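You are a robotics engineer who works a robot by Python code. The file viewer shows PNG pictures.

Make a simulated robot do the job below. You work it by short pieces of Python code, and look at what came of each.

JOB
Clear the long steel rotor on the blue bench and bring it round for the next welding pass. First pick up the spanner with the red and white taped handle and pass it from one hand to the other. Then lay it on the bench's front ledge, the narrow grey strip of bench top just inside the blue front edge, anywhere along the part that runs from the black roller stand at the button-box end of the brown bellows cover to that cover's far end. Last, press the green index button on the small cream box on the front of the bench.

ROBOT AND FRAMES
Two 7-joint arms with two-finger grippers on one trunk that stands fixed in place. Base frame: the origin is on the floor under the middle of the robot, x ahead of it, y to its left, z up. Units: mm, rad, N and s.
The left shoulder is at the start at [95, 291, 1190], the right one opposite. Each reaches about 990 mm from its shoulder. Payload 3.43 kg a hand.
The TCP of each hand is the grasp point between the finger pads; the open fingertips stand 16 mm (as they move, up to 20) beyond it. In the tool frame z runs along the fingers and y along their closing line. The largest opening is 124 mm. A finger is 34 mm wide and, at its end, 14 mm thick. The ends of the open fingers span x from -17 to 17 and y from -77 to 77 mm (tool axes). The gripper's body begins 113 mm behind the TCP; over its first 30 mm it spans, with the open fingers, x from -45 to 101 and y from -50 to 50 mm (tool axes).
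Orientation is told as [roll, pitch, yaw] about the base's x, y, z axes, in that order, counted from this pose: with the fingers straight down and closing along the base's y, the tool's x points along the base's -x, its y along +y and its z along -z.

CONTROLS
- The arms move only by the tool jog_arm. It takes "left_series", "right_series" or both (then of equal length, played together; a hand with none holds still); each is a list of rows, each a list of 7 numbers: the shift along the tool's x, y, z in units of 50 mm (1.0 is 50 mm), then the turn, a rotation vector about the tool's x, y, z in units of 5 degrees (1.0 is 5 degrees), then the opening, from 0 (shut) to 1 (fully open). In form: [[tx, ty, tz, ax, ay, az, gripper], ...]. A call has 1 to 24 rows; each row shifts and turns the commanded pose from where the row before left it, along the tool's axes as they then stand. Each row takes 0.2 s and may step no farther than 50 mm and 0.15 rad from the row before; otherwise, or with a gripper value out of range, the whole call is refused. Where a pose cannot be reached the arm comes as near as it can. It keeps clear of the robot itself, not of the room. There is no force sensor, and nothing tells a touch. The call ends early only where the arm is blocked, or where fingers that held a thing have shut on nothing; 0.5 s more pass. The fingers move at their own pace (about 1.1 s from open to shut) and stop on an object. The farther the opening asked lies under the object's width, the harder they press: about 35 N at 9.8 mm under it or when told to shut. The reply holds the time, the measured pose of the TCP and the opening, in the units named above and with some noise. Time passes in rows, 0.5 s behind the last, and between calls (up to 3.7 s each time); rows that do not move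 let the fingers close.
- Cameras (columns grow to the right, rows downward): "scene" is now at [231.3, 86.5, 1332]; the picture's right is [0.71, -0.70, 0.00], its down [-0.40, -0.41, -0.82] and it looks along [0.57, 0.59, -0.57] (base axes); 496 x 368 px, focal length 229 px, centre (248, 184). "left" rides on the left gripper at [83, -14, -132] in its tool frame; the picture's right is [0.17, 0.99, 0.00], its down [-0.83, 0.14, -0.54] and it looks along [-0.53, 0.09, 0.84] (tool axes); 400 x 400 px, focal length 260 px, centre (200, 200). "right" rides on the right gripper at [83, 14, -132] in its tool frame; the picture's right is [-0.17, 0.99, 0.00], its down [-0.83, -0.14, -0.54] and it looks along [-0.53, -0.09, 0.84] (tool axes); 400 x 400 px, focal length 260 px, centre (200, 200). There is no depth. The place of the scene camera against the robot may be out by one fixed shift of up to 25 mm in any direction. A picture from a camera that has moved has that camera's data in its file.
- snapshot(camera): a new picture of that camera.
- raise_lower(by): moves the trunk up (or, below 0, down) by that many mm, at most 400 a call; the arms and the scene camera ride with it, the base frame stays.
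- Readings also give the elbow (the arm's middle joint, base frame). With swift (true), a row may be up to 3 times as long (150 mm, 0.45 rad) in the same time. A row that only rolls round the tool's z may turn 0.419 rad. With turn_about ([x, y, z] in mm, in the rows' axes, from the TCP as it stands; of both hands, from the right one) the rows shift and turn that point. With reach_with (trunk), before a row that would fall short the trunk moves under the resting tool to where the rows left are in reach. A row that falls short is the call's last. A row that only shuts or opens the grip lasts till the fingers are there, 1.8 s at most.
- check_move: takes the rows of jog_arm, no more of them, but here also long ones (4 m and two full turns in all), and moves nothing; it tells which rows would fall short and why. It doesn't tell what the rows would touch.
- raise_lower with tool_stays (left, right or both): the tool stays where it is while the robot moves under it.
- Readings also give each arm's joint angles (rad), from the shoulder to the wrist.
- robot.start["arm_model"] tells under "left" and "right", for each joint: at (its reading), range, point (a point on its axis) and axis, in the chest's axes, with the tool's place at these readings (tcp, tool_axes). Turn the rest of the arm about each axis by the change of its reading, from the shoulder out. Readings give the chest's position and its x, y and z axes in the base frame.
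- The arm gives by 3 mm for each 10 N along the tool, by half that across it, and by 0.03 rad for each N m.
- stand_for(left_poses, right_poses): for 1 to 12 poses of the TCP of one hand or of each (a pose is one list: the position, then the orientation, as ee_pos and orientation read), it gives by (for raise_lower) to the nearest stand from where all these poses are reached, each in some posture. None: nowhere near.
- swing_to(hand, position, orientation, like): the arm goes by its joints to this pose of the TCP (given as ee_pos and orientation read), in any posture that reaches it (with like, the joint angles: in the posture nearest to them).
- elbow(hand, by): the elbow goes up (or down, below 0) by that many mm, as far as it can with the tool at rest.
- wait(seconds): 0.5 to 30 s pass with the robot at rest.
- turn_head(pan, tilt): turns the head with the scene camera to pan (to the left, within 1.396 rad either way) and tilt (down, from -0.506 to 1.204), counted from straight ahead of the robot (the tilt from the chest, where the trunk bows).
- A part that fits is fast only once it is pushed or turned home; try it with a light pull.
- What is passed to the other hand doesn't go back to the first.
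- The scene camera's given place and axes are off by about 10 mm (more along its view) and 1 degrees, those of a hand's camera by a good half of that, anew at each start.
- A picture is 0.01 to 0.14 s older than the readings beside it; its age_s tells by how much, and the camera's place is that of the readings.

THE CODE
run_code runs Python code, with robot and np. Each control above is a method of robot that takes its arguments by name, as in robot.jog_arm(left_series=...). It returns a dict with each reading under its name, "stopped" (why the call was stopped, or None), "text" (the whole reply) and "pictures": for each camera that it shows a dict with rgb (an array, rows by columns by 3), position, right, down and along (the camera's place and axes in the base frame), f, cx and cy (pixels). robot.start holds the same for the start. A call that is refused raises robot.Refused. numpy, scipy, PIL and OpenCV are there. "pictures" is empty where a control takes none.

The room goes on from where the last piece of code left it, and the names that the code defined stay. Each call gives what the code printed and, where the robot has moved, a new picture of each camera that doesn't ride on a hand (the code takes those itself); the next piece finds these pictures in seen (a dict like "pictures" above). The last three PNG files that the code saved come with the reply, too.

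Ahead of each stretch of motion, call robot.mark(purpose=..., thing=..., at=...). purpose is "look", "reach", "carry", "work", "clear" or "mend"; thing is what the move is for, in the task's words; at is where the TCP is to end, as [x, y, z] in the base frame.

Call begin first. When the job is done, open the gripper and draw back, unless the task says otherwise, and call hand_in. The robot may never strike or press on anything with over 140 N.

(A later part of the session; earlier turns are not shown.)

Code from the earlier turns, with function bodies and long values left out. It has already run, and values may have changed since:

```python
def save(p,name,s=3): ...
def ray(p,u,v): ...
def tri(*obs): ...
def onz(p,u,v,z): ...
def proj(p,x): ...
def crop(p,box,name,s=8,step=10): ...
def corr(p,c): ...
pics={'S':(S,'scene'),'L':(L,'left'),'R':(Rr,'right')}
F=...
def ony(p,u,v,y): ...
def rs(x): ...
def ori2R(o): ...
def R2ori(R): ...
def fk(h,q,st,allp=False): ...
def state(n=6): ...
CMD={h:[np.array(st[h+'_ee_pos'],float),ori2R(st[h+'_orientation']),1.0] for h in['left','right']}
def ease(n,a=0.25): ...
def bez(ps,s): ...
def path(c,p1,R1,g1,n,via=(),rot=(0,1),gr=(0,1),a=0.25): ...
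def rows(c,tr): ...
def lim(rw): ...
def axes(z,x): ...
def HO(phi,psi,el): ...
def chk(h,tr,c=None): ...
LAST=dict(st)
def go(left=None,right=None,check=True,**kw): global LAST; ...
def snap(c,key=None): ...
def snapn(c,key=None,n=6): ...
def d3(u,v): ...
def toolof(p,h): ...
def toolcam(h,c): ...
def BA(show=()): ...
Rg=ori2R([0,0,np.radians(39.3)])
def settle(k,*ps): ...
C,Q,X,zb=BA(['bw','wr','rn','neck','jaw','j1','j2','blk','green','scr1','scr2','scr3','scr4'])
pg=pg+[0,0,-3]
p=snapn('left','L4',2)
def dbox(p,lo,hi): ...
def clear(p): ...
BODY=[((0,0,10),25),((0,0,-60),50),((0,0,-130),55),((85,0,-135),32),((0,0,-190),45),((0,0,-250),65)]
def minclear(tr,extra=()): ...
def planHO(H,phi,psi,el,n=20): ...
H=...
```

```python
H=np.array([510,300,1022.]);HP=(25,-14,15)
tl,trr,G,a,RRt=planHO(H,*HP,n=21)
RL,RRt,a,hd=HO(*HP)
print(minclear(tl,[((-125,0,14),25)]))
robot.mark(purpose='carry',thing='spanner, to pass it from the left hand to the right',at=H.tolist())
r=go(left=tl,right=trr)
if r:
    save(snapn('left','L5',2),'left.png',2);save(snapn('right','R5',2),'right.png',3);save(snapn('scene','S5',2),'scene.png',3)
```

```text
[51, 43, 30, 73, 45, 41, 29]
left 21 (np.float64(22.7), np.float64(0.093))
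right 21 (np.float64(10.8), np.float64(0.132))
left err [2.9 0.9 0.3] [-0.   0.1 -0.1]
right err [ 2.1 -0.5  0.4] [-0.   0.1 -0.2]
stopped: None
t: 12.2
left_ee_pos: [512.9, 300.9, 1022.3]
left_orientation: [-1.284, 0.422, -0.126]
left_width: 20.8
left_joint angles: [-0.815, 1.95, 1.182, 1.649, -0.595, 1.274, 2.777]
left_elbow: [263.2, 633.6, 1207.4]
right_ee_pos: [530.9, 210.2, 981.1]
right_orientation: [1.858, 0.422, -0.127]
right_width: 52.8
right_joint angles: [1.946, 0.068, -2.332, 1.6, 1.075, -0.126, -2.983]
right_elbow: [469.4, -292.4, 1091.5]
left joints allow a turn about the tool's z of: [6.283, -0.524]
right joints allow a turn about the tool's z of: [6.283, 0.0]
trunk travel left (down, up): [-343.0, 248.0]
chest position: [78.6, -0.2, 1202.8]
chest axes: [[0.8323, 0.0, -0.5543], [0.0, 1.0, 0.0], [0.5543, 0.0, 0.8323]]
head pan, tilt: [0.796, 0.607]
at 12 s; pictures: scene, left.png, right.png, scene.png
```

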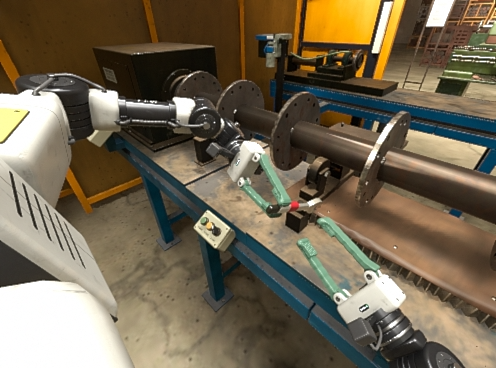

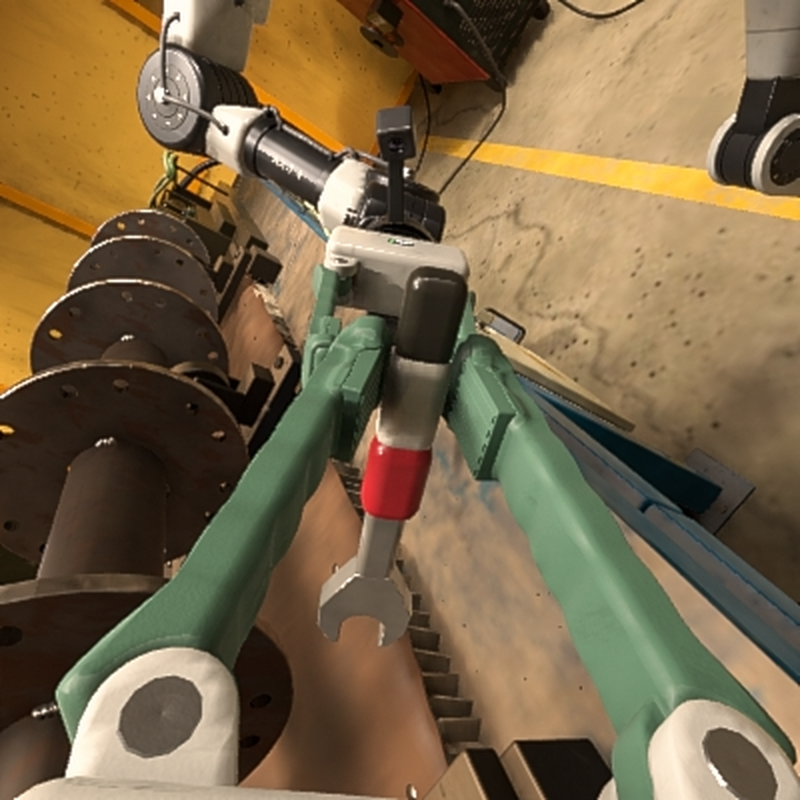

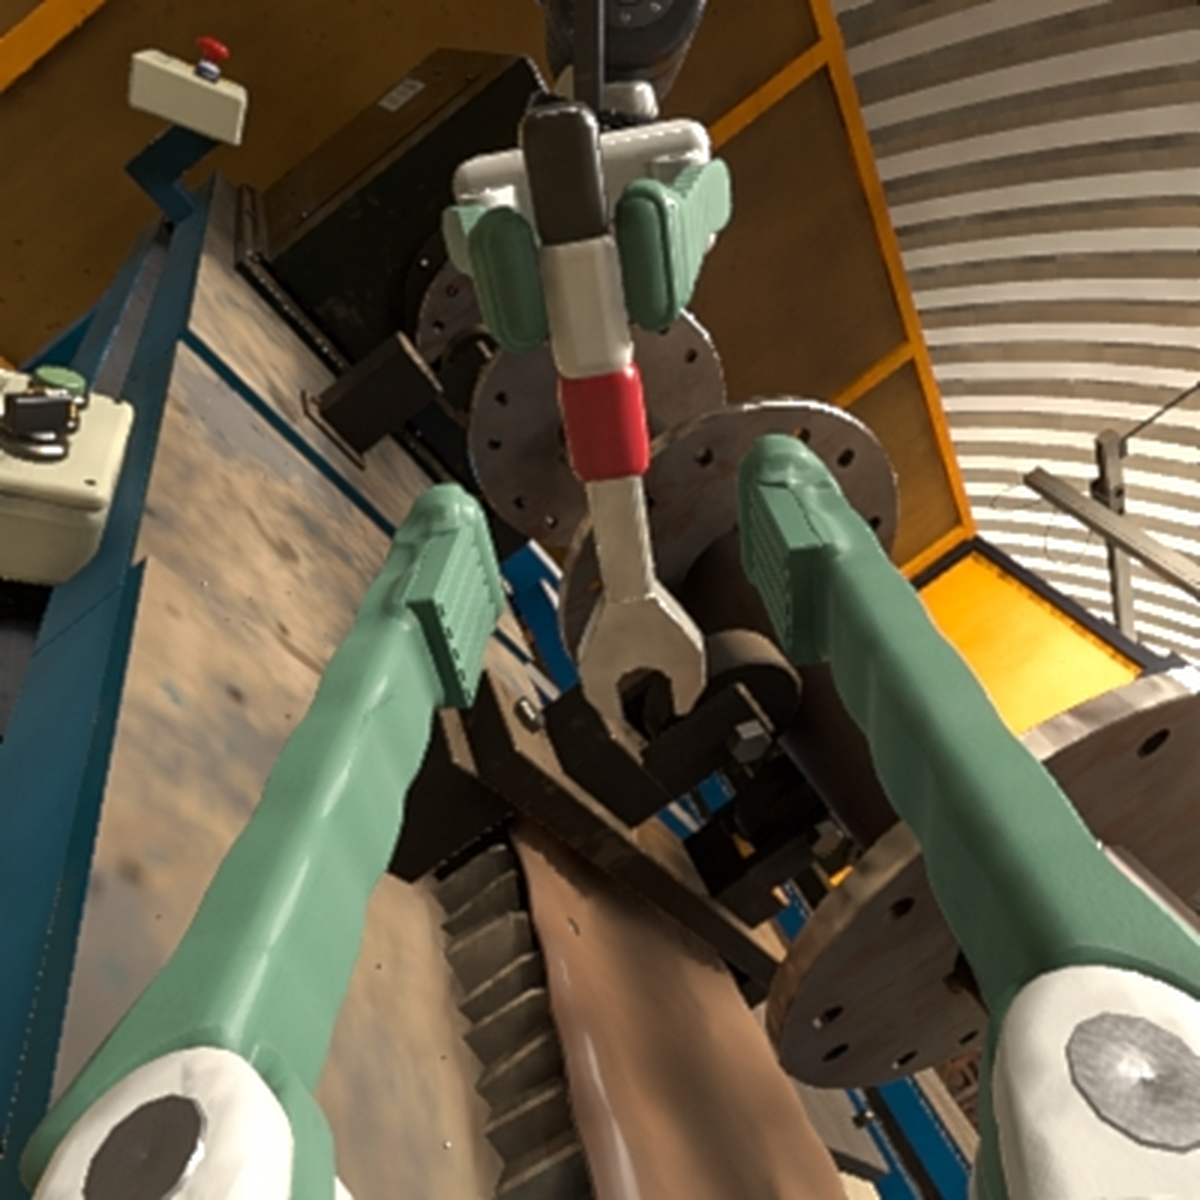

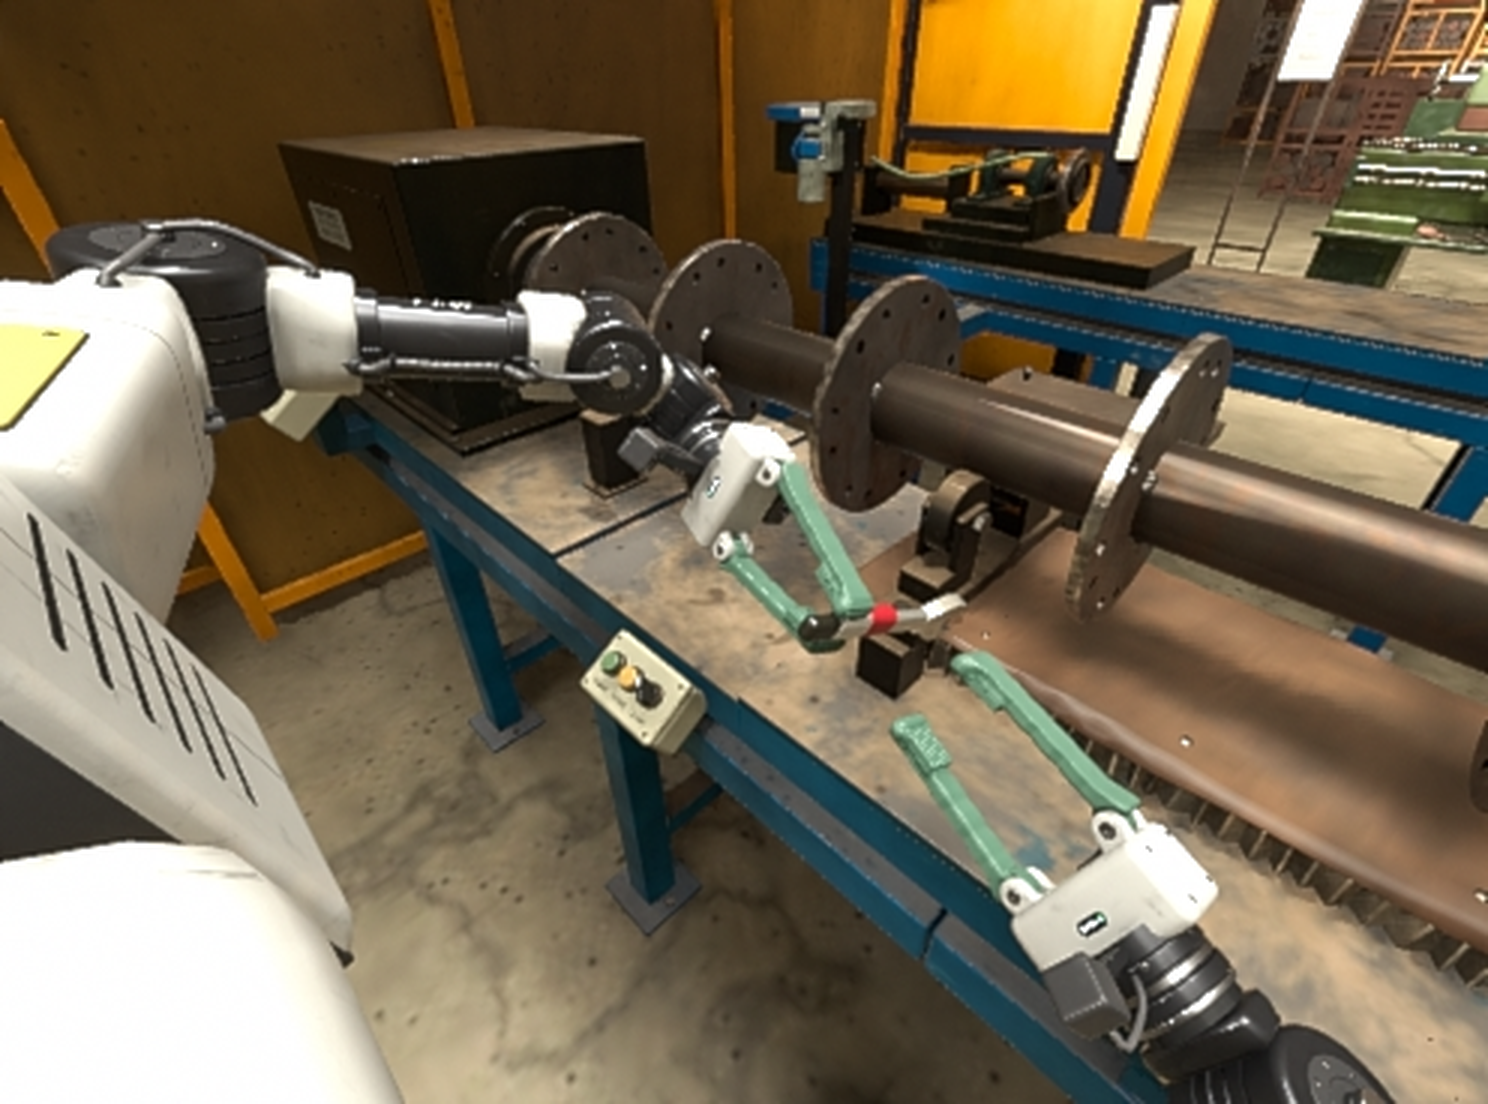

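```python
qr=corr(pics['R5'][0],C['right']);ql=corr(pics['L5'][0],C['left']);qs=corr(pics['S5'][0],C['scene'])
tpl,tRl=toolof(pics['L5'][0],'left');tpr,tRr=toolof(pics['R5'][0],'right');print(tpl,tpr)
for n,x in{'wr':(-25.6,0.4,17),'rn':(-61,0.7,17),'jaw':(-125.8,1,17),'bw':(9,0,17),'tipA':(0,17,20),'tipB':(0,-17,20)}.items():
    w=tpl+tRl@x;print(n,(proj(qr,w)*3).round(),(proj(qs,w)*3).round(),(tRr.T@(w-tpr)).round(1))
for n,ob in {'red':[(qr,603/3,425/3),(qs,881/3,618/3),(ql,397/2,483/2)],'jaw':[(qr,643/3,669/3),(ql,361/2,616/2)],'bw':[(qr,574/3,241/3),(ql,422/2,361/2)]}.items():
    x,e=tri(*ob);print(n,x,e,(tRl.T@(x-tpl)).round(1),(tRr.T@(x-tpr)).round(1))
print(chk('right',path(CMD['right'],G-27*a,RRt,.36,5)))
```

```text
[ 512.81830689  301.01496848 1022.37752516] [528.76514493 207.46802567 981.80938169]
wr [594. 389.] [869. 624.] [16.1 -1.7 77.3]
rn [613. 506.] [898. 621.] [-19.2  -2.   77.3]
jaw [641. 678.] [945. 616.] [-84.   -2.4  77.2]
bw [573. 251.] [837. 627.] [50.7 -1.2 77.4]
tipA [513. 303.] [835. 646.] [ 41.8 -18.2  74.3]
tipB [647. 280.] [862. 612.] [41.7 15.8 74.5]
red [ 547.   285.3 1002.7] [2.7, 2.5, 1.8] [-40.8  -0.1  11.7] [ 0.9 -1.2 82.6]
jaw [623.9 274.8 968.2] [0.7, 0.7] [-125.7   -0.7   12.2] [-84.   -0.8  81.9]
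bw [ 501.5  293.1 1024.7] [0.3, 0.3] [10.3 -0.6  9.5] [52.  -0.6 84.9]
ok
at 12 s; pictures: scene
```

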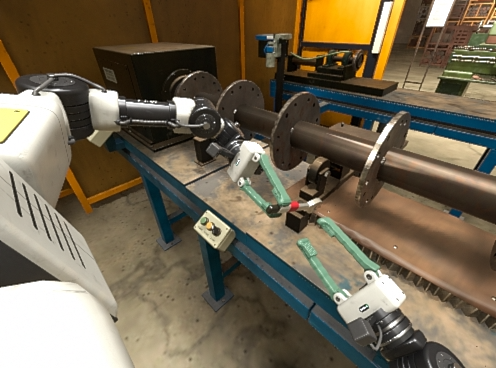

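```python
pr=CMD['right'][0]+RRt@[-1.5,-1,66]
robot.mark(purpose='reach',thing='spanner held by the left hand',at=pr.round(1).tolist())
r=go(right=path(CMD['right'],pr,RRt,0.33,5))
if r:
    save(snapn('left','L6',2),'left.png',3);save(snapn('right','R6',2),'right.png',3);crop(snapn('scene','S6',2),(240,160,360,280),'a.png',8)
```

```text
right 5 (np.float64(17.4), np.float64(0.0))
right err [ 0.2 -0.4  0.8] [ 0.3  0.1 -0. ]
stopped: None
t: 13.6
left_ee_pos: [512.3, 303.1, 1022.7]
left_orientation: [-1.285, 0.42, -0.125]
left_width: 20.8
left_joint angles: [-0.812, 1.948, 1.183, 1.651, -0.597, 1.274, 2.779]
left_elbow: [265.3, 638.7, 1205.7]
right_ee_pos: [545.5, 272.3, 997.1]
right_orientation: [1.863, 0.422, -0.123]
right_width: 41.7
right_joint angles: [1.948, -0.058, -2.265, 1.442, 0.991, -0.159, -2.885]
right_elbow: [464.9, -248.0, 1090.2]
right joints allow a turn about the tool's z of: [6.283, -0.175]
trunk travel left (down, up): [-343.0, 248.0]
chest position: [78.1, -0.7, 1199.9]
chest axes: [[0.8317, 0.0, -0.5553], [0.0, 1.0, 0.0001], [0.5553, 0.0, 0.8317]]
head pan, tilt: [0.796, 0.607]
at 14 s; pictures: scene, left.png, right.png, a.png
```

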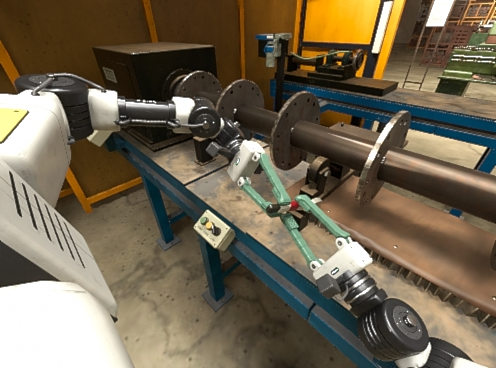

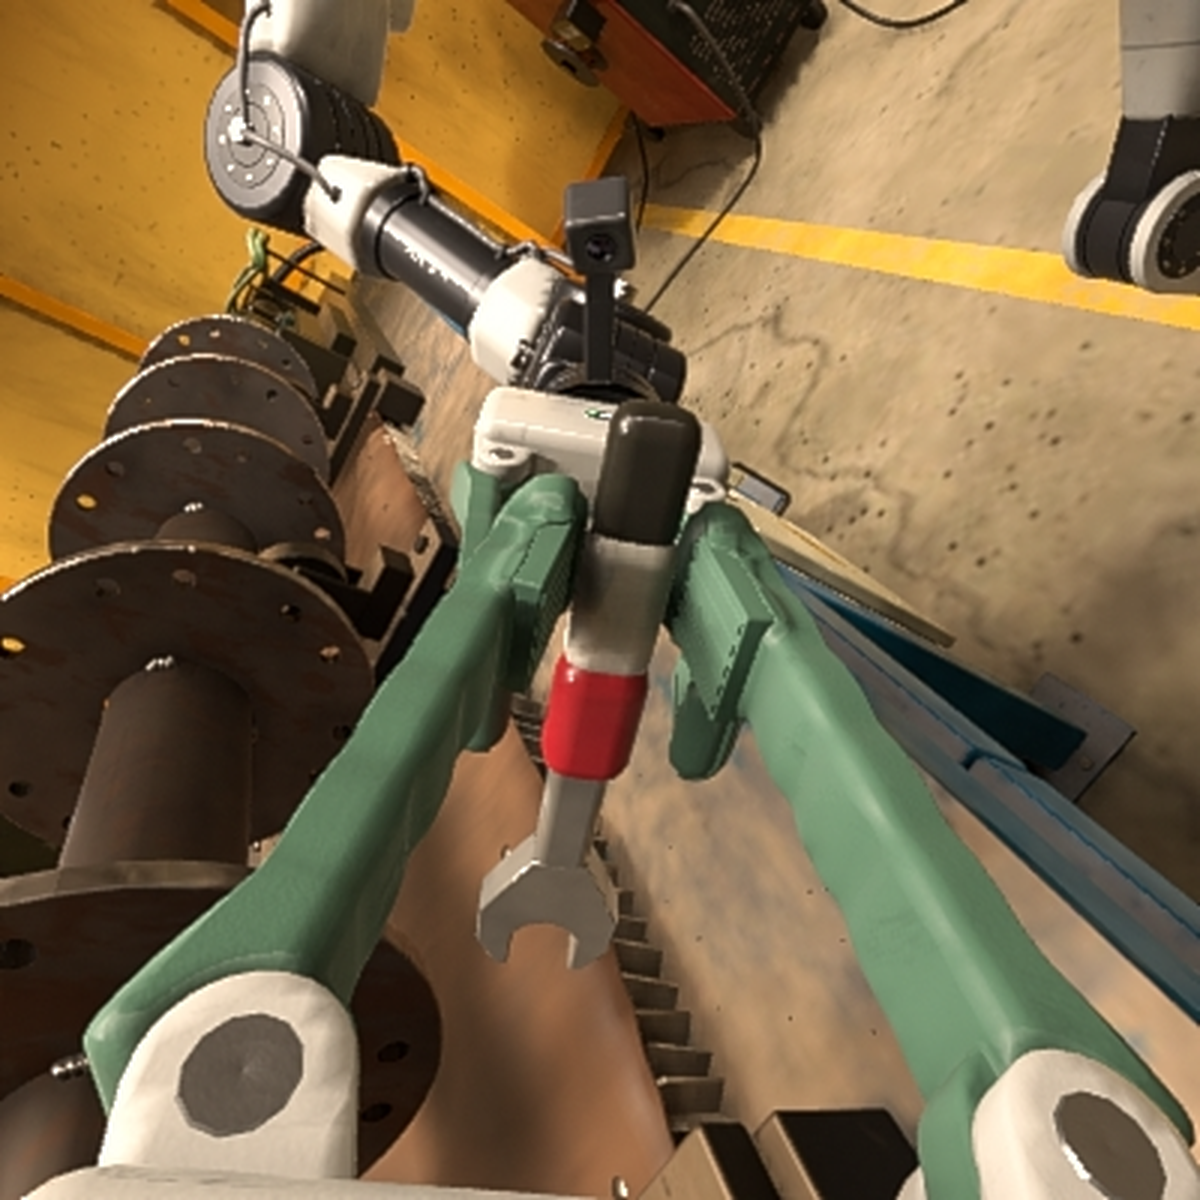

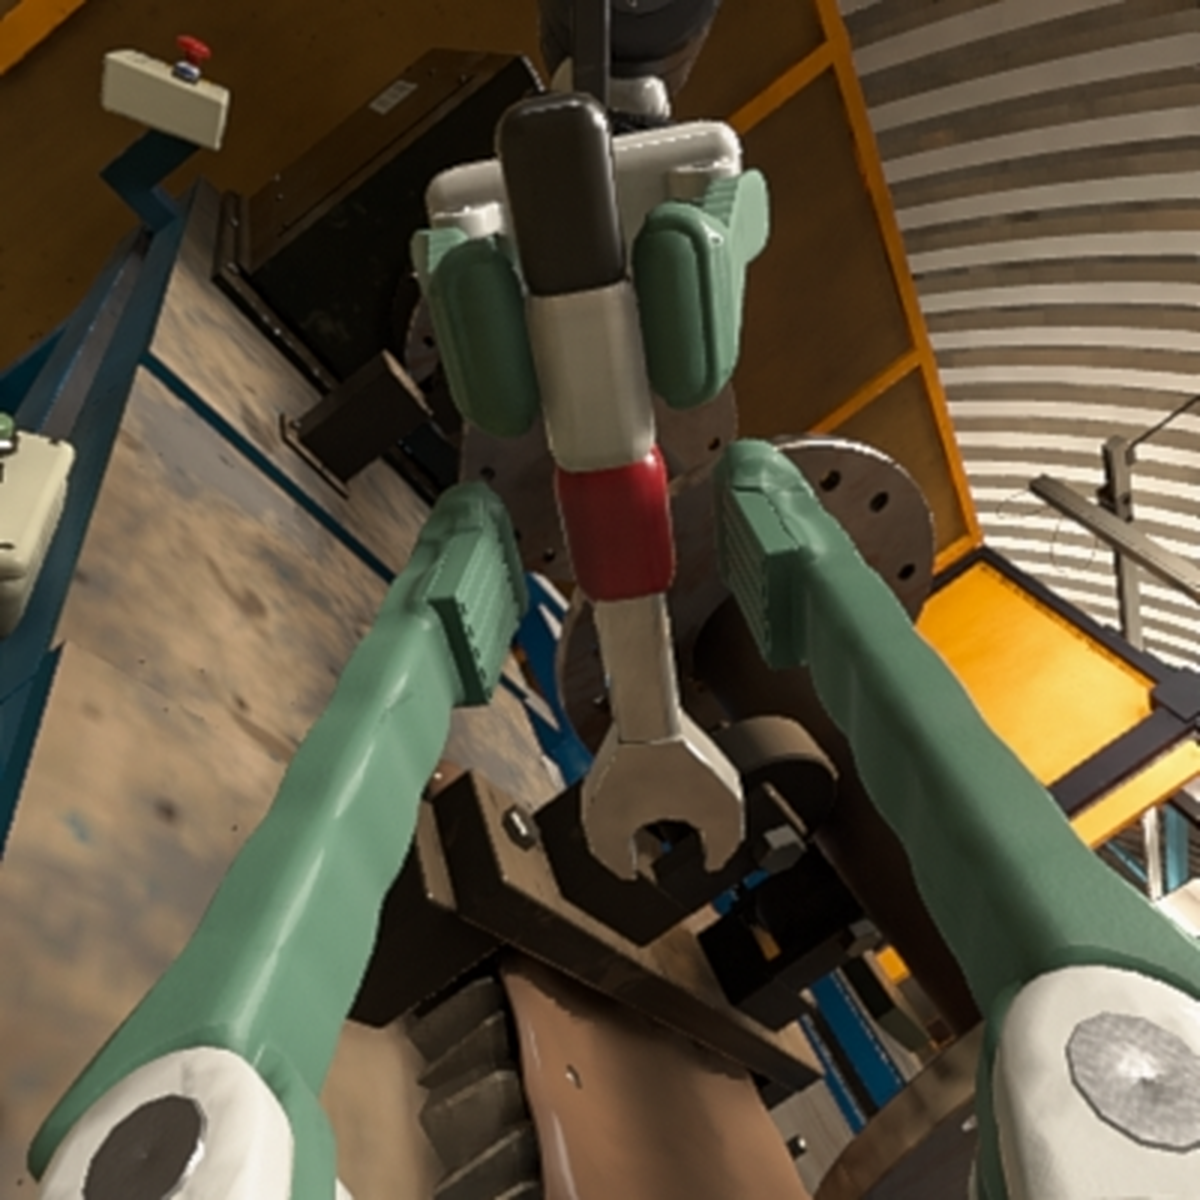

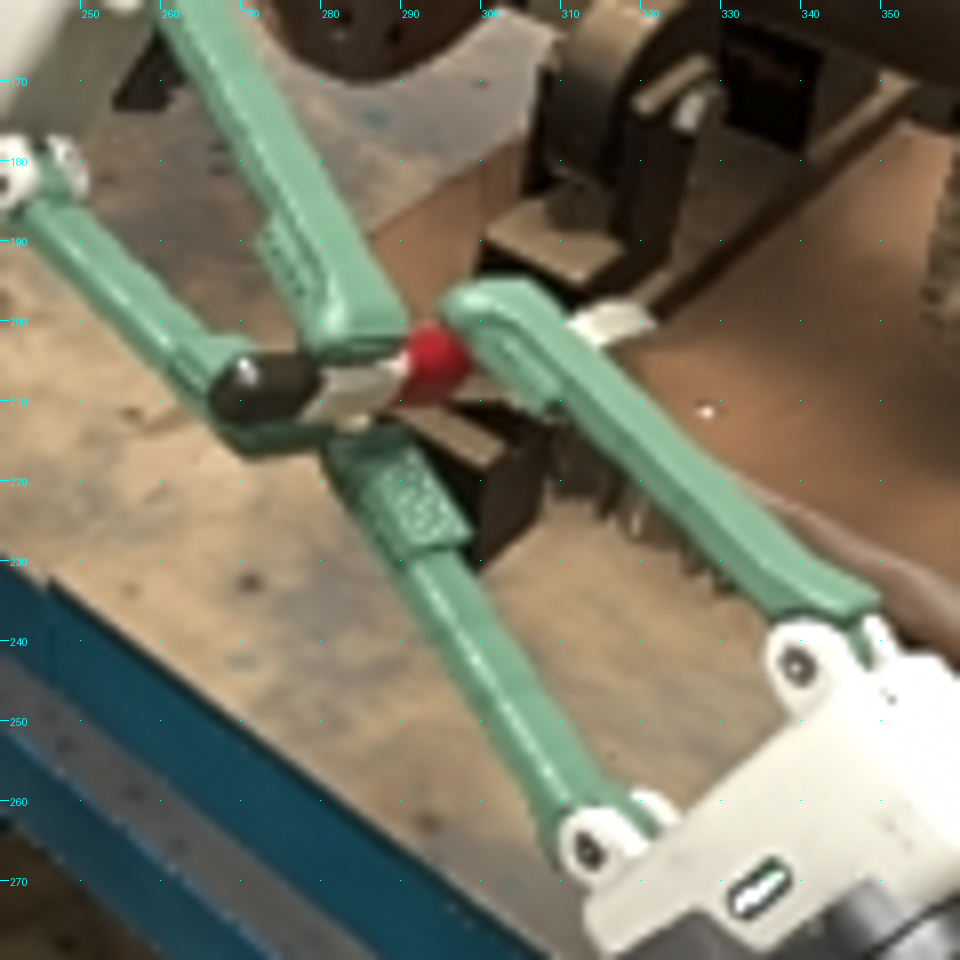

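```python
tcl=toolcam('left',C['left']);tcr=toolcam('right',C['right'])
fl={'bw':(634,541),'wr':(605,673),'neck':(563,866),'jaw':(543,924),'h1':(478,915),'h2':(616,926)}
fr={'bw':(575,289),'wr':(605,467),'neck':(649,739),'jaw':(665,819),'h1':(581,805),'h2':(742,784)}
for tc,f,zs in((tcl,fl,[10]),(tcr,fr,[6,8,10,12,14,16])):
    for z in zs:
        x={k:onz(tc,u/3,v/3,z) for k,(u,v) in f.items()}
        print(z,x['bw'],x['wr'],x['jaw'],round(np.linalg.norm(x['bw']-x['jaw']),1),round(np.linalg.norm(x['bw']-x['neck']),1),round(abs(x['h1']-x['h2'])[1],1))
tpl,tRl=toolof(pics['L6'][0],'left');tpr,tRr=toolof(pics['R6'][0],'right');print(tRr.T@(tpl-tpr),tRr.T@(np.array(LAST['left_ee_pos'])-LAST['right_ee_pos']))
print('right fingertips seen from left',ony(tcl,700/3,765/3,28),ony(tcl,478/3,738/3,-28))
```

```text
10 [10.1 -0.6 10. ] [-25.5  -0.3  10. ] [-122.5   -1.3   10. ] 132.6 105.3 41.4
6 [55.1  1.8  6. ] [23.   1.8  6. ] [-73.9   1.8   6. ] 129.0 101.3 40.3
8 [54.7  1.7  8. ] [22.2  1.7  8. ] [-76.1   1.7   8. ] 130.8 102.8 40.9
10 [54.3  1.6 10. ] [21.3  1.6 10. ] [-78.4   1.6  10. ] 132.7 104.2 41.5
12 [54.   1.5 12. ] [20.5  1.4 12. ] [-80.6   1.5  12. ] 134.6 105.8 42.0
14 [53.6  1.4 14. ] [19.7  1.3 14. ] [-82.8   1.3  14. ] 136.4 107.2 42.6
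16 [53.2  1.3 16. ] [18.8  1.2 16. ] [-85.1   1.2  16. ] 138.3 108.7 43.2
[43.26533644  1.45145923 27.60658067] [43.95586916  0.37072537 27.82659023]
right fingertips seen from left [-47.84966719  28.           7.31199798] [-62.39840691 -28.          22.00511524]
at 14 s; pictures: none, as the robot has not moved
```

```python
pr=CMD['right'][0]+RRt@[0.8,1.3,1]
robot.mark(purpose='reach',thing='spanner held by the left hand',at=pr.round(1).tolist())
r=go(right=[[pr,RRt,0.22],[pr,RRt,0.0]])
save(snapn('left',None,2),'left.png',2);save(snapn('right','R7',2),'right.png',2)
```

```text
right 2 (np.float64(1.8), np.float64(0.0))
right err [-0.8 -1.1 -0.3] [ 0.3  0.1 -0. ]
stopped: None
t: 14.5
left_ee_pos: [512.5, 303.3, 1022.3]
left_orientation: [-1.283, 0.419, -0.127]
left_width: 20.8
left_joint angles: [-0.812, 1.95, 1.183, 1.651, -0.597, 1.274, 2.78]
left_elbow: [265.3, 638.7, 1205.7]
right_ee_pos: [544.4, 272.2, 997.8]
right_orientation: [1.863, 0.422, -0.123]
right_width: 23.1
right_joint angles: [1.95, -0.058, -2.262, 1.447, 0.99, -0.162, -2.887]
right_elbow: [462.8, -244.8, 1088.7]
right joints allow a turn about the tool's z of: [6.283, -0.175]
trunk travel left (down, up): [-343.0, 248.0]
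chest position: [78.1, -0.5, 1199.9]
chest axes: [[0.8316, -0.0001, -0.5553], [0.0, 1.0, -0.0001], [0.5553, 0.0001, 0.8316]]
head pan, tilt: [0.796, 0.607]
at 15 s; pictures: scene, left.png, right.png
```

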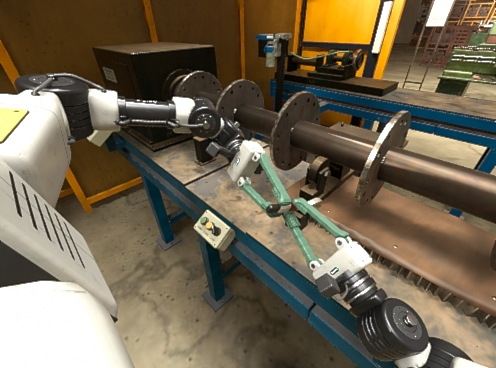

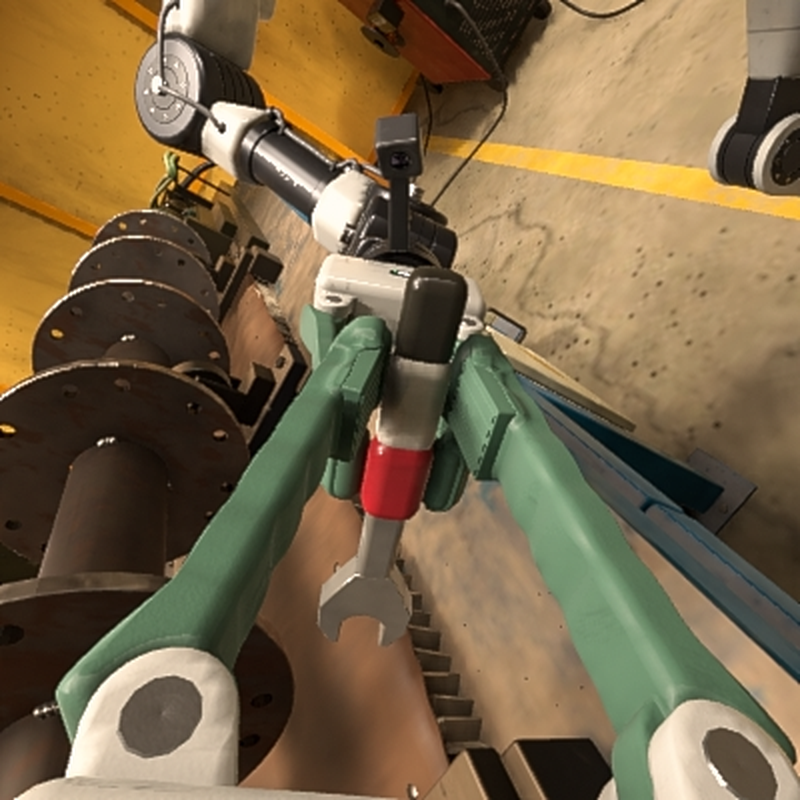

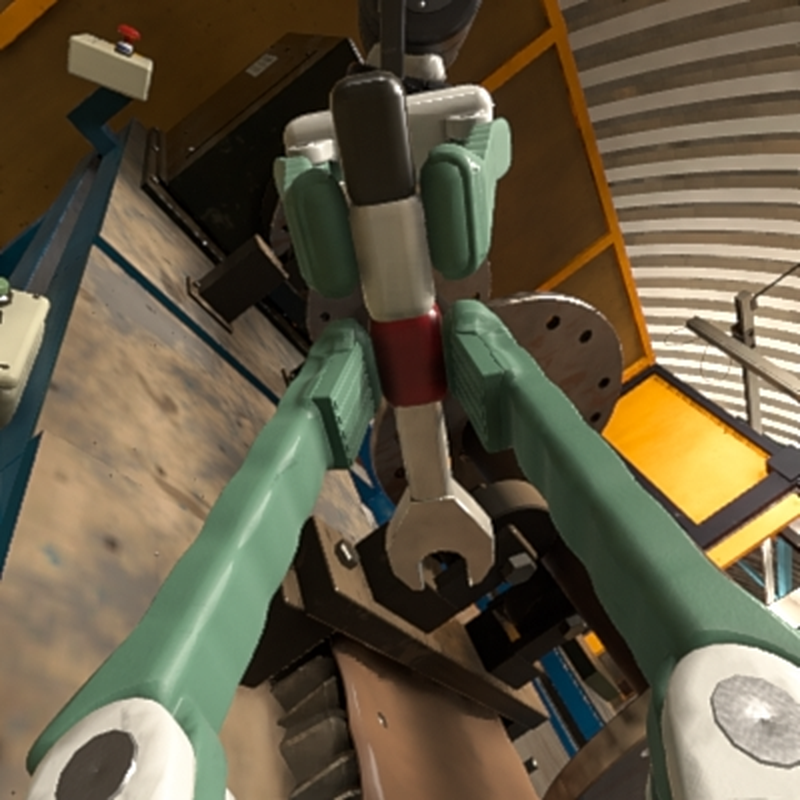

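```python
crop(pics['L5'][0],(200,130,400,400),'a.png',5)
crop(pics['R5'][0],(0,40,180,400),'b.png',4)
crop(pics['S5'][0],(220,200,420,368),'c.png',6)
```

```text
at 15 s; pictures: a.png, b.png, c.png
```

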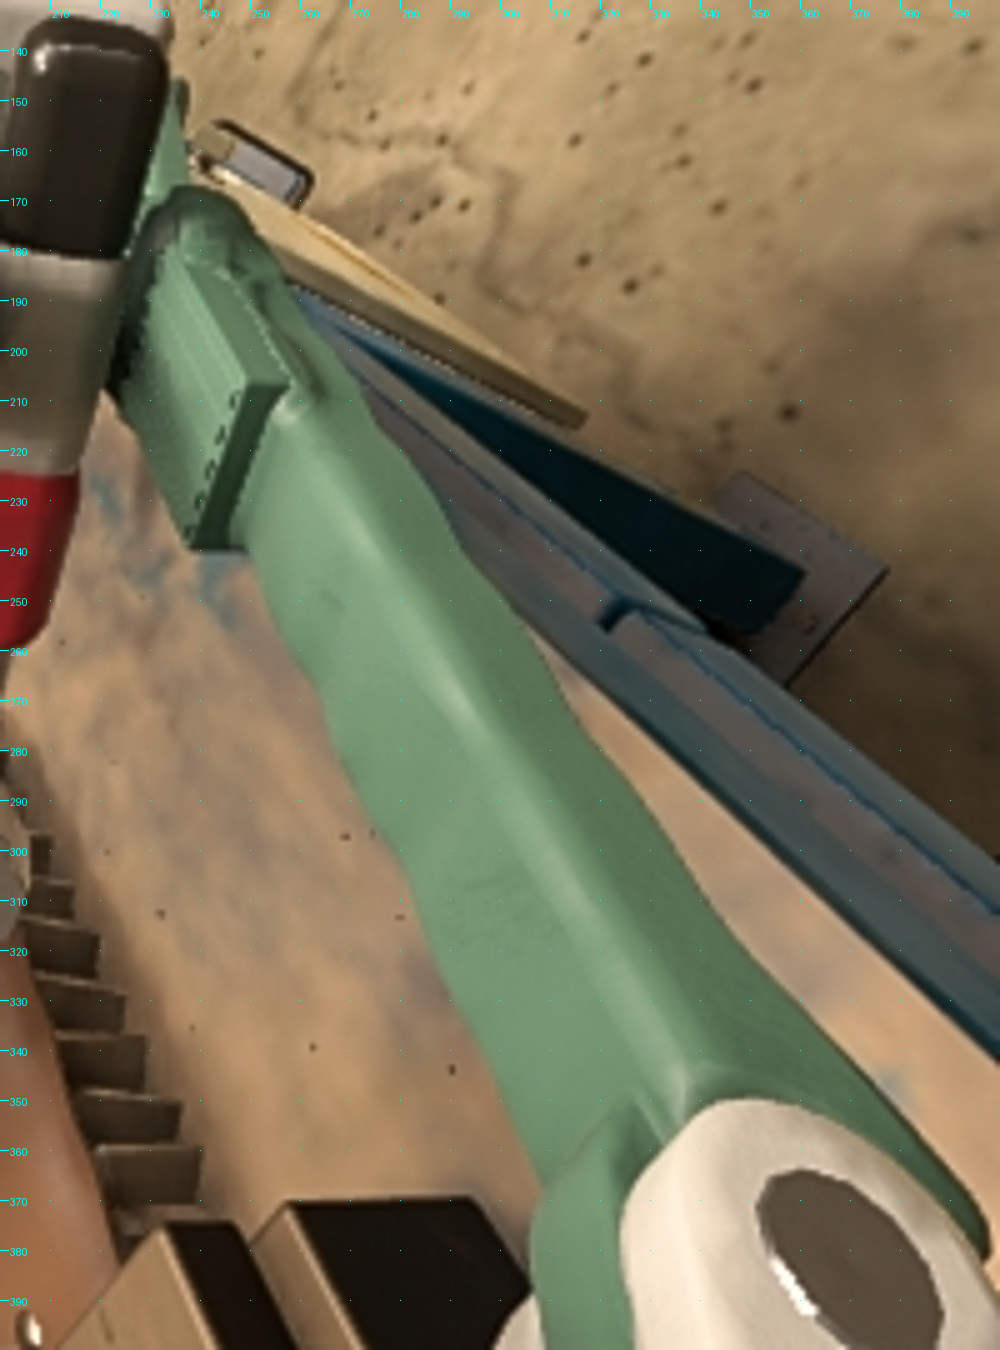

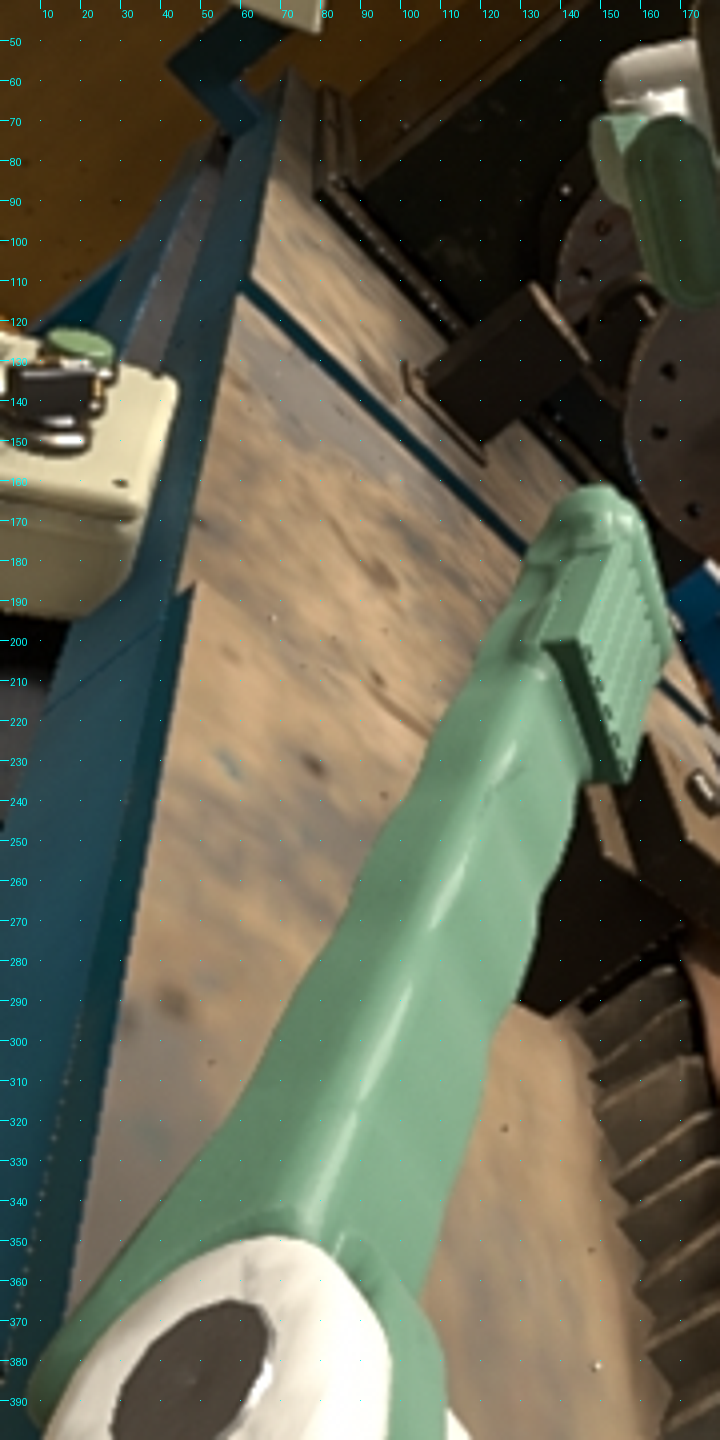

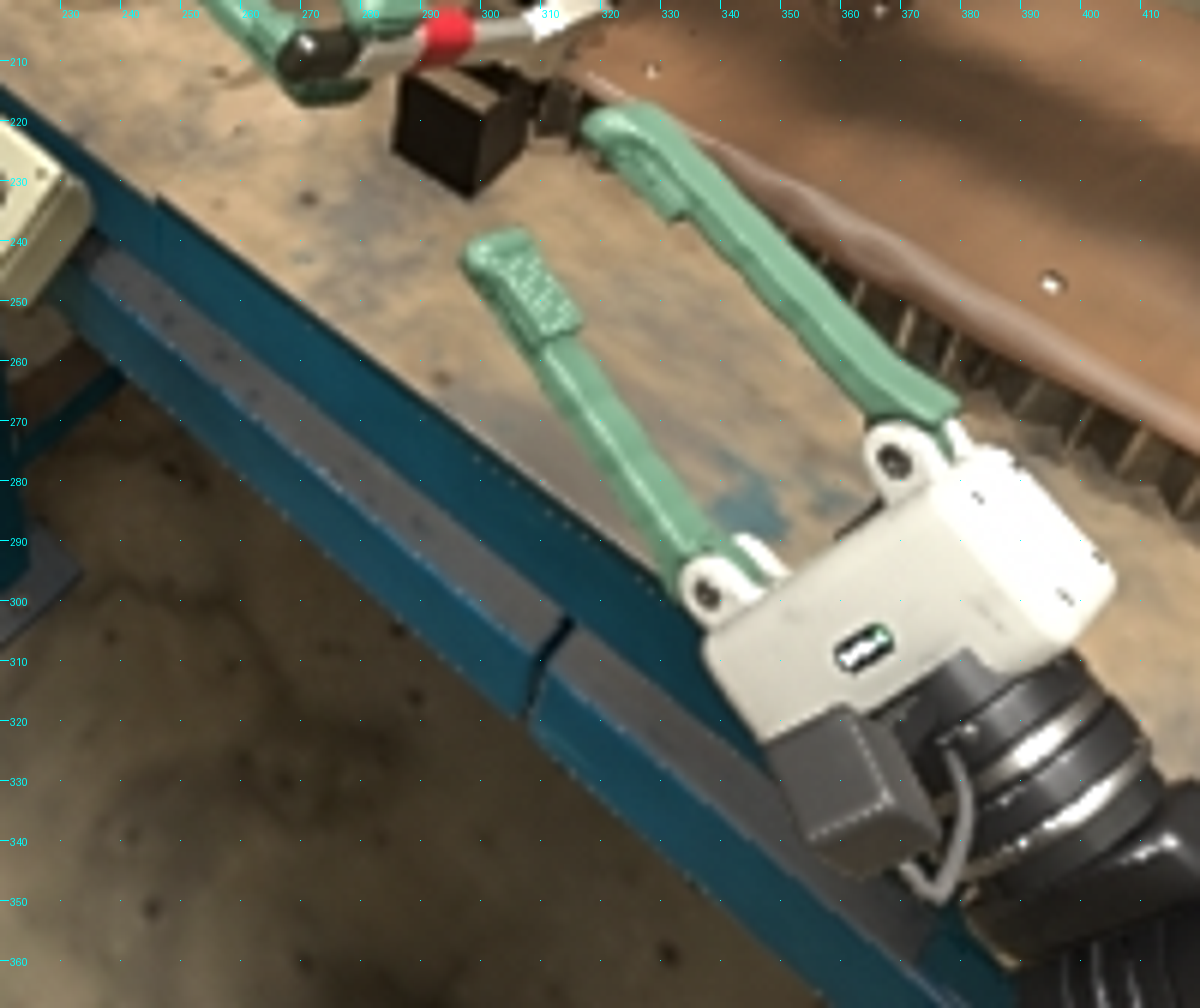

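```python
F['seam']={'S':(309.3,309.5),'R':(274.7,152),'L5':(325.5,250)}
F['seam2']={'S':(315,303.5),'R':(274.7,163.8),'L5':(320.5,255.5)}
F['blk']['L5']=(294,369.5);F['blk']['R5']=(128.5,291)
F['sp3']={'S':(271.3,232.9),'R5':(78.6,231.5),'R6':(55.3,269.7)}
F['sp4']={'S':(293.3,262.8),'R5':(43.4,290.6),'L':(2,155.5)}
F['step']={'S':(246.3,232.7),'R5':(48.7,185.3),'R6':(21,214)}
F['b7']={'L':(30.8,199.3),'L5':(290.4,343.8)}
F['b8']={'L':(16.6,210.4),'L5':(262.4,339.3),'R5':(126.1,321.8)}
F['f0a']['L5']=(377.6,243.4);F['f0b']['L5']=(348,223.8)
F['scr1']['L4']=d3(1081.5,270.5);F['green']['L4']=d3(1156,128);F['scr2']['L4']=d3(1197,129);F['scr4']['R5']=(30,160.5)
F['b1']['L4']=d3(566,349.5);F['b2']['L4']=d3(862,629.5);F['b3']['L4']=d3(1016.5,544);F['b4']['L4']=d3(1000,451)
C,Q,X,zb=BA(['seam','seam2','blk','sp3','sp4','step','b7','b8','green','yellow','scr1','scr2','scr3','scr4'])
print('far end of bellows',onz(Q['L5'],128,142,810),'mid stand',onz(Q['L5'],150,178,830),onz(Q['R'],100,268,808))
print('bellows front',onz(Q['R'],270,268,808),onz(Q['L5'],240,370,808),onz(Q['R'],110,286,808))
print('edge',onz(Q['R'],240,190,808),onz(Q['R'],0,223,808),onz(Q['L5'],400,343,808))
```

```text
scene [ -2.5   7.2 -14.7] [-0.62 -0.75  0.78]
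left [-7.6 -0.8 -6.3] [-0.16  0.57 -0.66]
right [-3.   3.8  1.4] [ 0.14  0.05 -0.15]
bench z 795.8 0.8 pads [[12.6, 56.3, -19.9], [-12.6, 56.4, -19.9], [12.5, 29.7, -18.3], [-12.6, 29.7, -18.4], [12.5, 56.2, -19.8], [-12.5, 56.3, -19.7], [14.2, 38.7, -104.7], [12.6, 39.6, -103.5]] cost 107.96580073900842
scr1 [522.9 612.1 790.6] [0.6 0.8 1.2] {'S': [0.1, 0.2], 'L': [-0.2, -0.2], 'L1': [-0.0, -0.3], 'L4': [0.1, 1.1]}
scr2 [470.  611.1 758.8] [0.7 0.9 1.4] {'S': [-0.2, 0.3], 'L': [-0.8, -0.1], 'L4': [0.1, 0.2]}
scr3 [470.1 502.3 758.4] [1.3 0.9 2.8] {'S': [-0.1, 0.1], 'L': [-0.0, 0.1]}
scr4 [521.1 502.2 793.5] [1.2 0.9 1.2] {'S': [-0.6, 0.0], 'L': [-0.0, -0.3], 'R5': [0.3, 0.2]}
green [493.  589.8 789.3] [0.7 0.8 1.5] {'S': [-0.2, -0.4], 'L': [-0.3, -0.4], 'L4': [-0.0, 0.1]}
yellow [493.6 557.2 788.2] [1.9 1.  4. ] {'S': [0.5, -0.4], 'L': [0.1, -0.2]}
blk [651.8 318.  812.2] [1.2 0.8 1.5] {'S': [0.4, 0.3], 'L': [-0.2, 0.5], 'R': [-0.7, 1.3], 'L5': [0.1, 0.1], 'R5': [-14.6, -6.6]}
seam [544.8 189.8 694.2] [1.  0.9 1.6] {'S': [0.3, -0.0], 'R': [0.1, -0.0], 'L5': [0.1, -0.0]}
seam2 [562.3 187.2 704. ] [1.2 1.  2.2] {'S': [-0.4, 0.2], 'R': [0.1, -0.5], 'L5': [-5.8, 0.3]}
sp3 [593.3 376.6 813.6] [2.2 2.9 2.5] {'S': [-0.3, -0.1], 'R5': [-0.0, -0.3], 'R6': [0.1, 0.4]}
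sp4 [556.5 267.1 812.3] [1.  0.7 0.9] {'S': [-0.1, -0.1], 'R5': [0.0, 0.0], 'L': [-0.0, -0.1]}
step [542.3 430.4 814.9] [1.7 3.2 2.2] {'S': [0.1, -0.6], 'R5': [0.3, 0.0], 'R6': [-0.4, 0.0]}
b7 [639.8 294.8 806.8] [3.2 2.9 5.4] {'L': [0.1, 0.1], 'L5': [0.0, -0.1]}
b8 [665.4 269.2 812.6] [1.2 0.7 1. ] {'L': [0.1, 0.3], 'L5': [0.9, -0.3], 'R5': [0.4, 0.1]}
far end of bellows [ 747.5 -907.1  810. ] mid stand [ 704.3 -329.2  830. ] [ 666.4 -148.6  808. ]
bellows front [715.8 152.4 808. ] [726.3 269.1 808. ] [ 715.8 -147.7  808. ]
edge [545.1 112.3 808. ] [ 544.1 -267.9  808. ] [547.2 363.6 808. ]
at 15 s; pictures: none, as the robot has not moved
```

```python
F['blk'].pop('R5');F['seam2'].pop('L5')
pl2=CMD['left'][0]+75*a+[-20,0,0]
robot.mark(purpose='clear',thing='spanner, now in the right hand',at=pl2.round(1).tolist())
c=CMD['left']
t1=[[c[0],c[1],0.34]]
r=go(left=t1+path(t1[-1],pl2,c[1],0.34,5,via=[c[0]+40*a]))
if r:
    save(snapn('right','R8',2),'right.png',2)
    for y in[100,70,40,0,-40]:
        for yaw in[-90,-80]:
            Rp=ori2R([0,0,np.radians(yaw)])
            tr=path(CMD['right'],np.array([598,y,875.]),Rp,0,18,via=[[545,y+20,960]],rot=(0,0.92))
            print(y,yaw,chk('right',tr+[[np.array([600,y,830.]),Rp,0]]),minclear(tr,[((-85,0,14),25),((80,0,14),12)]),lim(rows(CMD['right'],tr)))
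```

```text
left 6 (np.float64(19.5), np.float64(0.0))
left err [ 0.2  1.9 -0.2] [-0.1 -0.   0.2]
stopped: None
t: 16.5
left_ee_pos: [507.7, 372.2, 1041.2]
left_orientation: [-1.286, 0.42, -0.121]
left_width: 41.6
left_joint angles: [-0.559, 1.955, 0.897, 1.513, -0.77, 1.466, 2.55]
left_elbow: [256.5, 638.9, 1241.0]
right_ee_pos: [545.3, 273.0, 998.2]
right_orientation: [1.861, 0.422, -0.124]
right_width: 23.1
right_joint angles: [1.95, -0.058, -2.264, 1.447, 0.99, -0.164, -2.887]
right_elbow: [462.8, -244.8, 1088.7]
left joints allow a turn about the tool's z of: [6.283, -1.047]
trunk travel left (down, up): [-343.0, 248.0]
chest position: [78.1, -0.5, 1199.9]
chest axes: [[0.8317, -0.0001, -0.5553], [0.0, 1.0, -0.0001], [0.5553, 0.0001, 0.8317]]
head pan, tilt: [0.796, 0.607]
100 -90  row 13, 14, 15, 16, 17, 18, 19 (row 13: the arm would meet the robot's body; short by 3.0 mm and 0.035 rad; n [30, 75, 83, 62, 94, 74, 26, 39] (np.float64(17.2), np.float64(0.159))
100 -80  row 13, 14, 15, 16, 17, 18, 19 (row 13: the arm would meet the robot's body; short by 8.0 mm and 0.07 rad; no [30, 75, 83, 77, 94, 74, 26, 39] (np.float64(17.2), np.float64(0.155))
70 -90  row 14, 15, 16, 17, 18, 19 (row 14: the arm would meet the robot's body; short by 13.0 mm and 0.105 rad; no c [30, 75, 94, 72, 102, 74, 26, 39] (np.float64(19.1), np.float64(0.159))
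70 -80  row 13, 15, 16, 17, 18, 19 (row 13: the arm would meet the robot's body; short by 5.0 mm and 0.035 rad; the l [30, 75, 94, 86, 102, 74, 26, 39] (np.float64(19.1), np.float64(0.155))
40 -90  row 14 (row 14: the arm would meet the robot's body; short by 3.0 mm and 0.017 rad; the last pose is in reach [30, 75, 72, 88, 82, 74, 26, 39] (np.float64(21.0), np.float64(0.159))
40 -80  row 14, 19 (row 14: the arm would meet the robot's body; short by 8.0 mm and 0.07 rad; another posture of the [30, 75, 72, 101, 82, 74, 26, 39] (np.float64(21.0), np.float64(0.155))
0 -90  row 15 (row 15: the arm would meet the robot's body; short by 18.0 mm and 0.105 rad; another posture of the a [30, 71, 49, 117, 60, 55, 26, 39] (np.float64(23.7), np.float64(0.159))
0 -80  row 15 (row 15: the arm would meet the robot's body; short by 16.0 mm and 0.087 rad; another posture of the a [30, 71, 49, 127, 60, 55, 26, 39] (np.float64(23.7), np.float64(0.155))
-40 -90 ok [30, 62, 38, 98, 49, 46, 26, 39] (np.float64(26.4), np.float64(0.159))
-40 -80 ok [30, 62, 38, 108, 49, 46, 26, 39] (np.float64(26.4), np.float64(0.155))
at 17 s; pictures: scene, right.png
```

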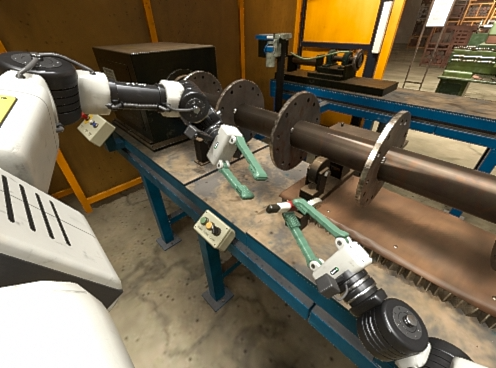

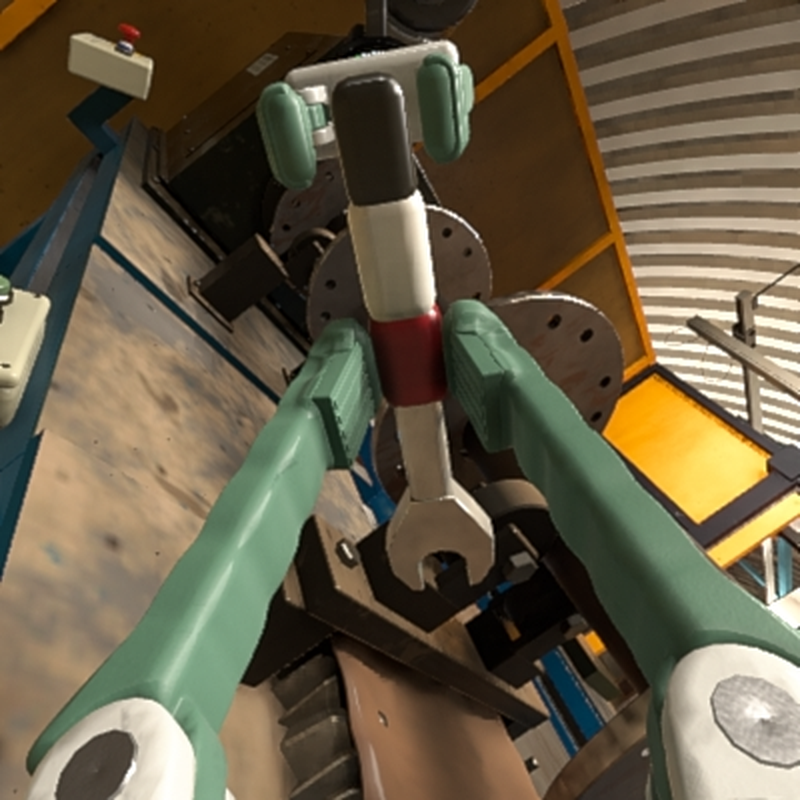

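```python
for y in[20,0,-15,-30]:
    for via,rot in[([560,y-30,960],(0.05,1)),([590,y,960],(0,1)),([540,y,1010],(0,0.85)),([560,y-60,990],(0,0.9))]:
        Rp=ori2R([0,0,np.radians(-88)])
        tr=path(CMD['right'],np.array([600,y,875.]),Rp,0,21,via=[via],rot=rot,a=0.2)
        print(y,via,chk('right',tr+[[np.array([600,y,828.]),Rp,0],[np.array([600,y,880.]),Rp,0],[np.array([560,y-40,960.]),Rp,0]])[:80],min(minclear(tr,[((-85,0,14),25),((80,0,14),12)])),lim(rows(CMD['right'],tr)))
```

```text
20 [560, -10, 960]  row 19 (row 19: the arm would meet the robot's body; short by 11.0 mm and 0.07  26 (np.float64(18.8), np.float64(0.123))
20 [590, 20, 960]  row 18 (row 18: the arm would meet the robot's body; short by 5.0 mm and 0.035  26 (np.float64(18.1), np.float64(0.117))
20 [540, 20, 1010]  row 16 (row 16: the arm would meet the robot's body; short by 8.0 mm and 0.052  26 (np.float64(19.4), np.float64(0.138))
20 [560, -40, 990]  row 17 (row 17: the arm would meet the robot's body; short by 8.0 mm and 0.052  26 (np.float64(20.2), np.float64(0.13))
0 [560, -30, 960]  row 20 (row 20: the arm would meet the robot's body; short by 6.0 mm and 0.035  26 (np.float64(19.9), np.float64(0.123))
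0 [590, 0, 960]  row 19 (row 19: the arm would meet the robot's body; short by 4.0 mm and 0.017  26 (np.float64(19.2), np.float64(0.117))
0 [540, 0, 1010]  row 17 (row 17: the arm would meet the robot's body; short by 20.0 mm and 0.052 26 (np.float64(20.5), np.float64(0.138))
0 [560, -60, 990]  row 18 (row 18: the arm would meet the robot's body; short by 9.0 mm and 0.017  26 (np.float64(21.2), np.float64(0.13))
-15 [560, -45, 960]  row 20 (row 20: the arm would meet the robot's body; short by 3.0 mm and 0.017  26 (np.float64(20.7), np.float64(0.123))
-15 [590, -15, 960] ok 26 (np.float64(20.0), np.float64(0.117))
-15 [540, -15, 1010] ok 26 (np.float64(21.3), np.float64(0.138))
-15 [560, -75, 990] ok 26 (np.float64(22.0), np.float64(0.13))
-30 [560, -60, 960] ok 26 (np.float64(21.5), np.float64(0.123))
-30 [590, -30, 960] ok 26 (np.float64(20.8), np.float64(0.117))
-30 [540, -30, 1010] ok 26 (np.float64(22.1), np.float64(0.138))
-30 [560, -90, 990] ok 26 (np.float64(22.8), np.float64(0.13))
at 17 s; pictures: scene
```

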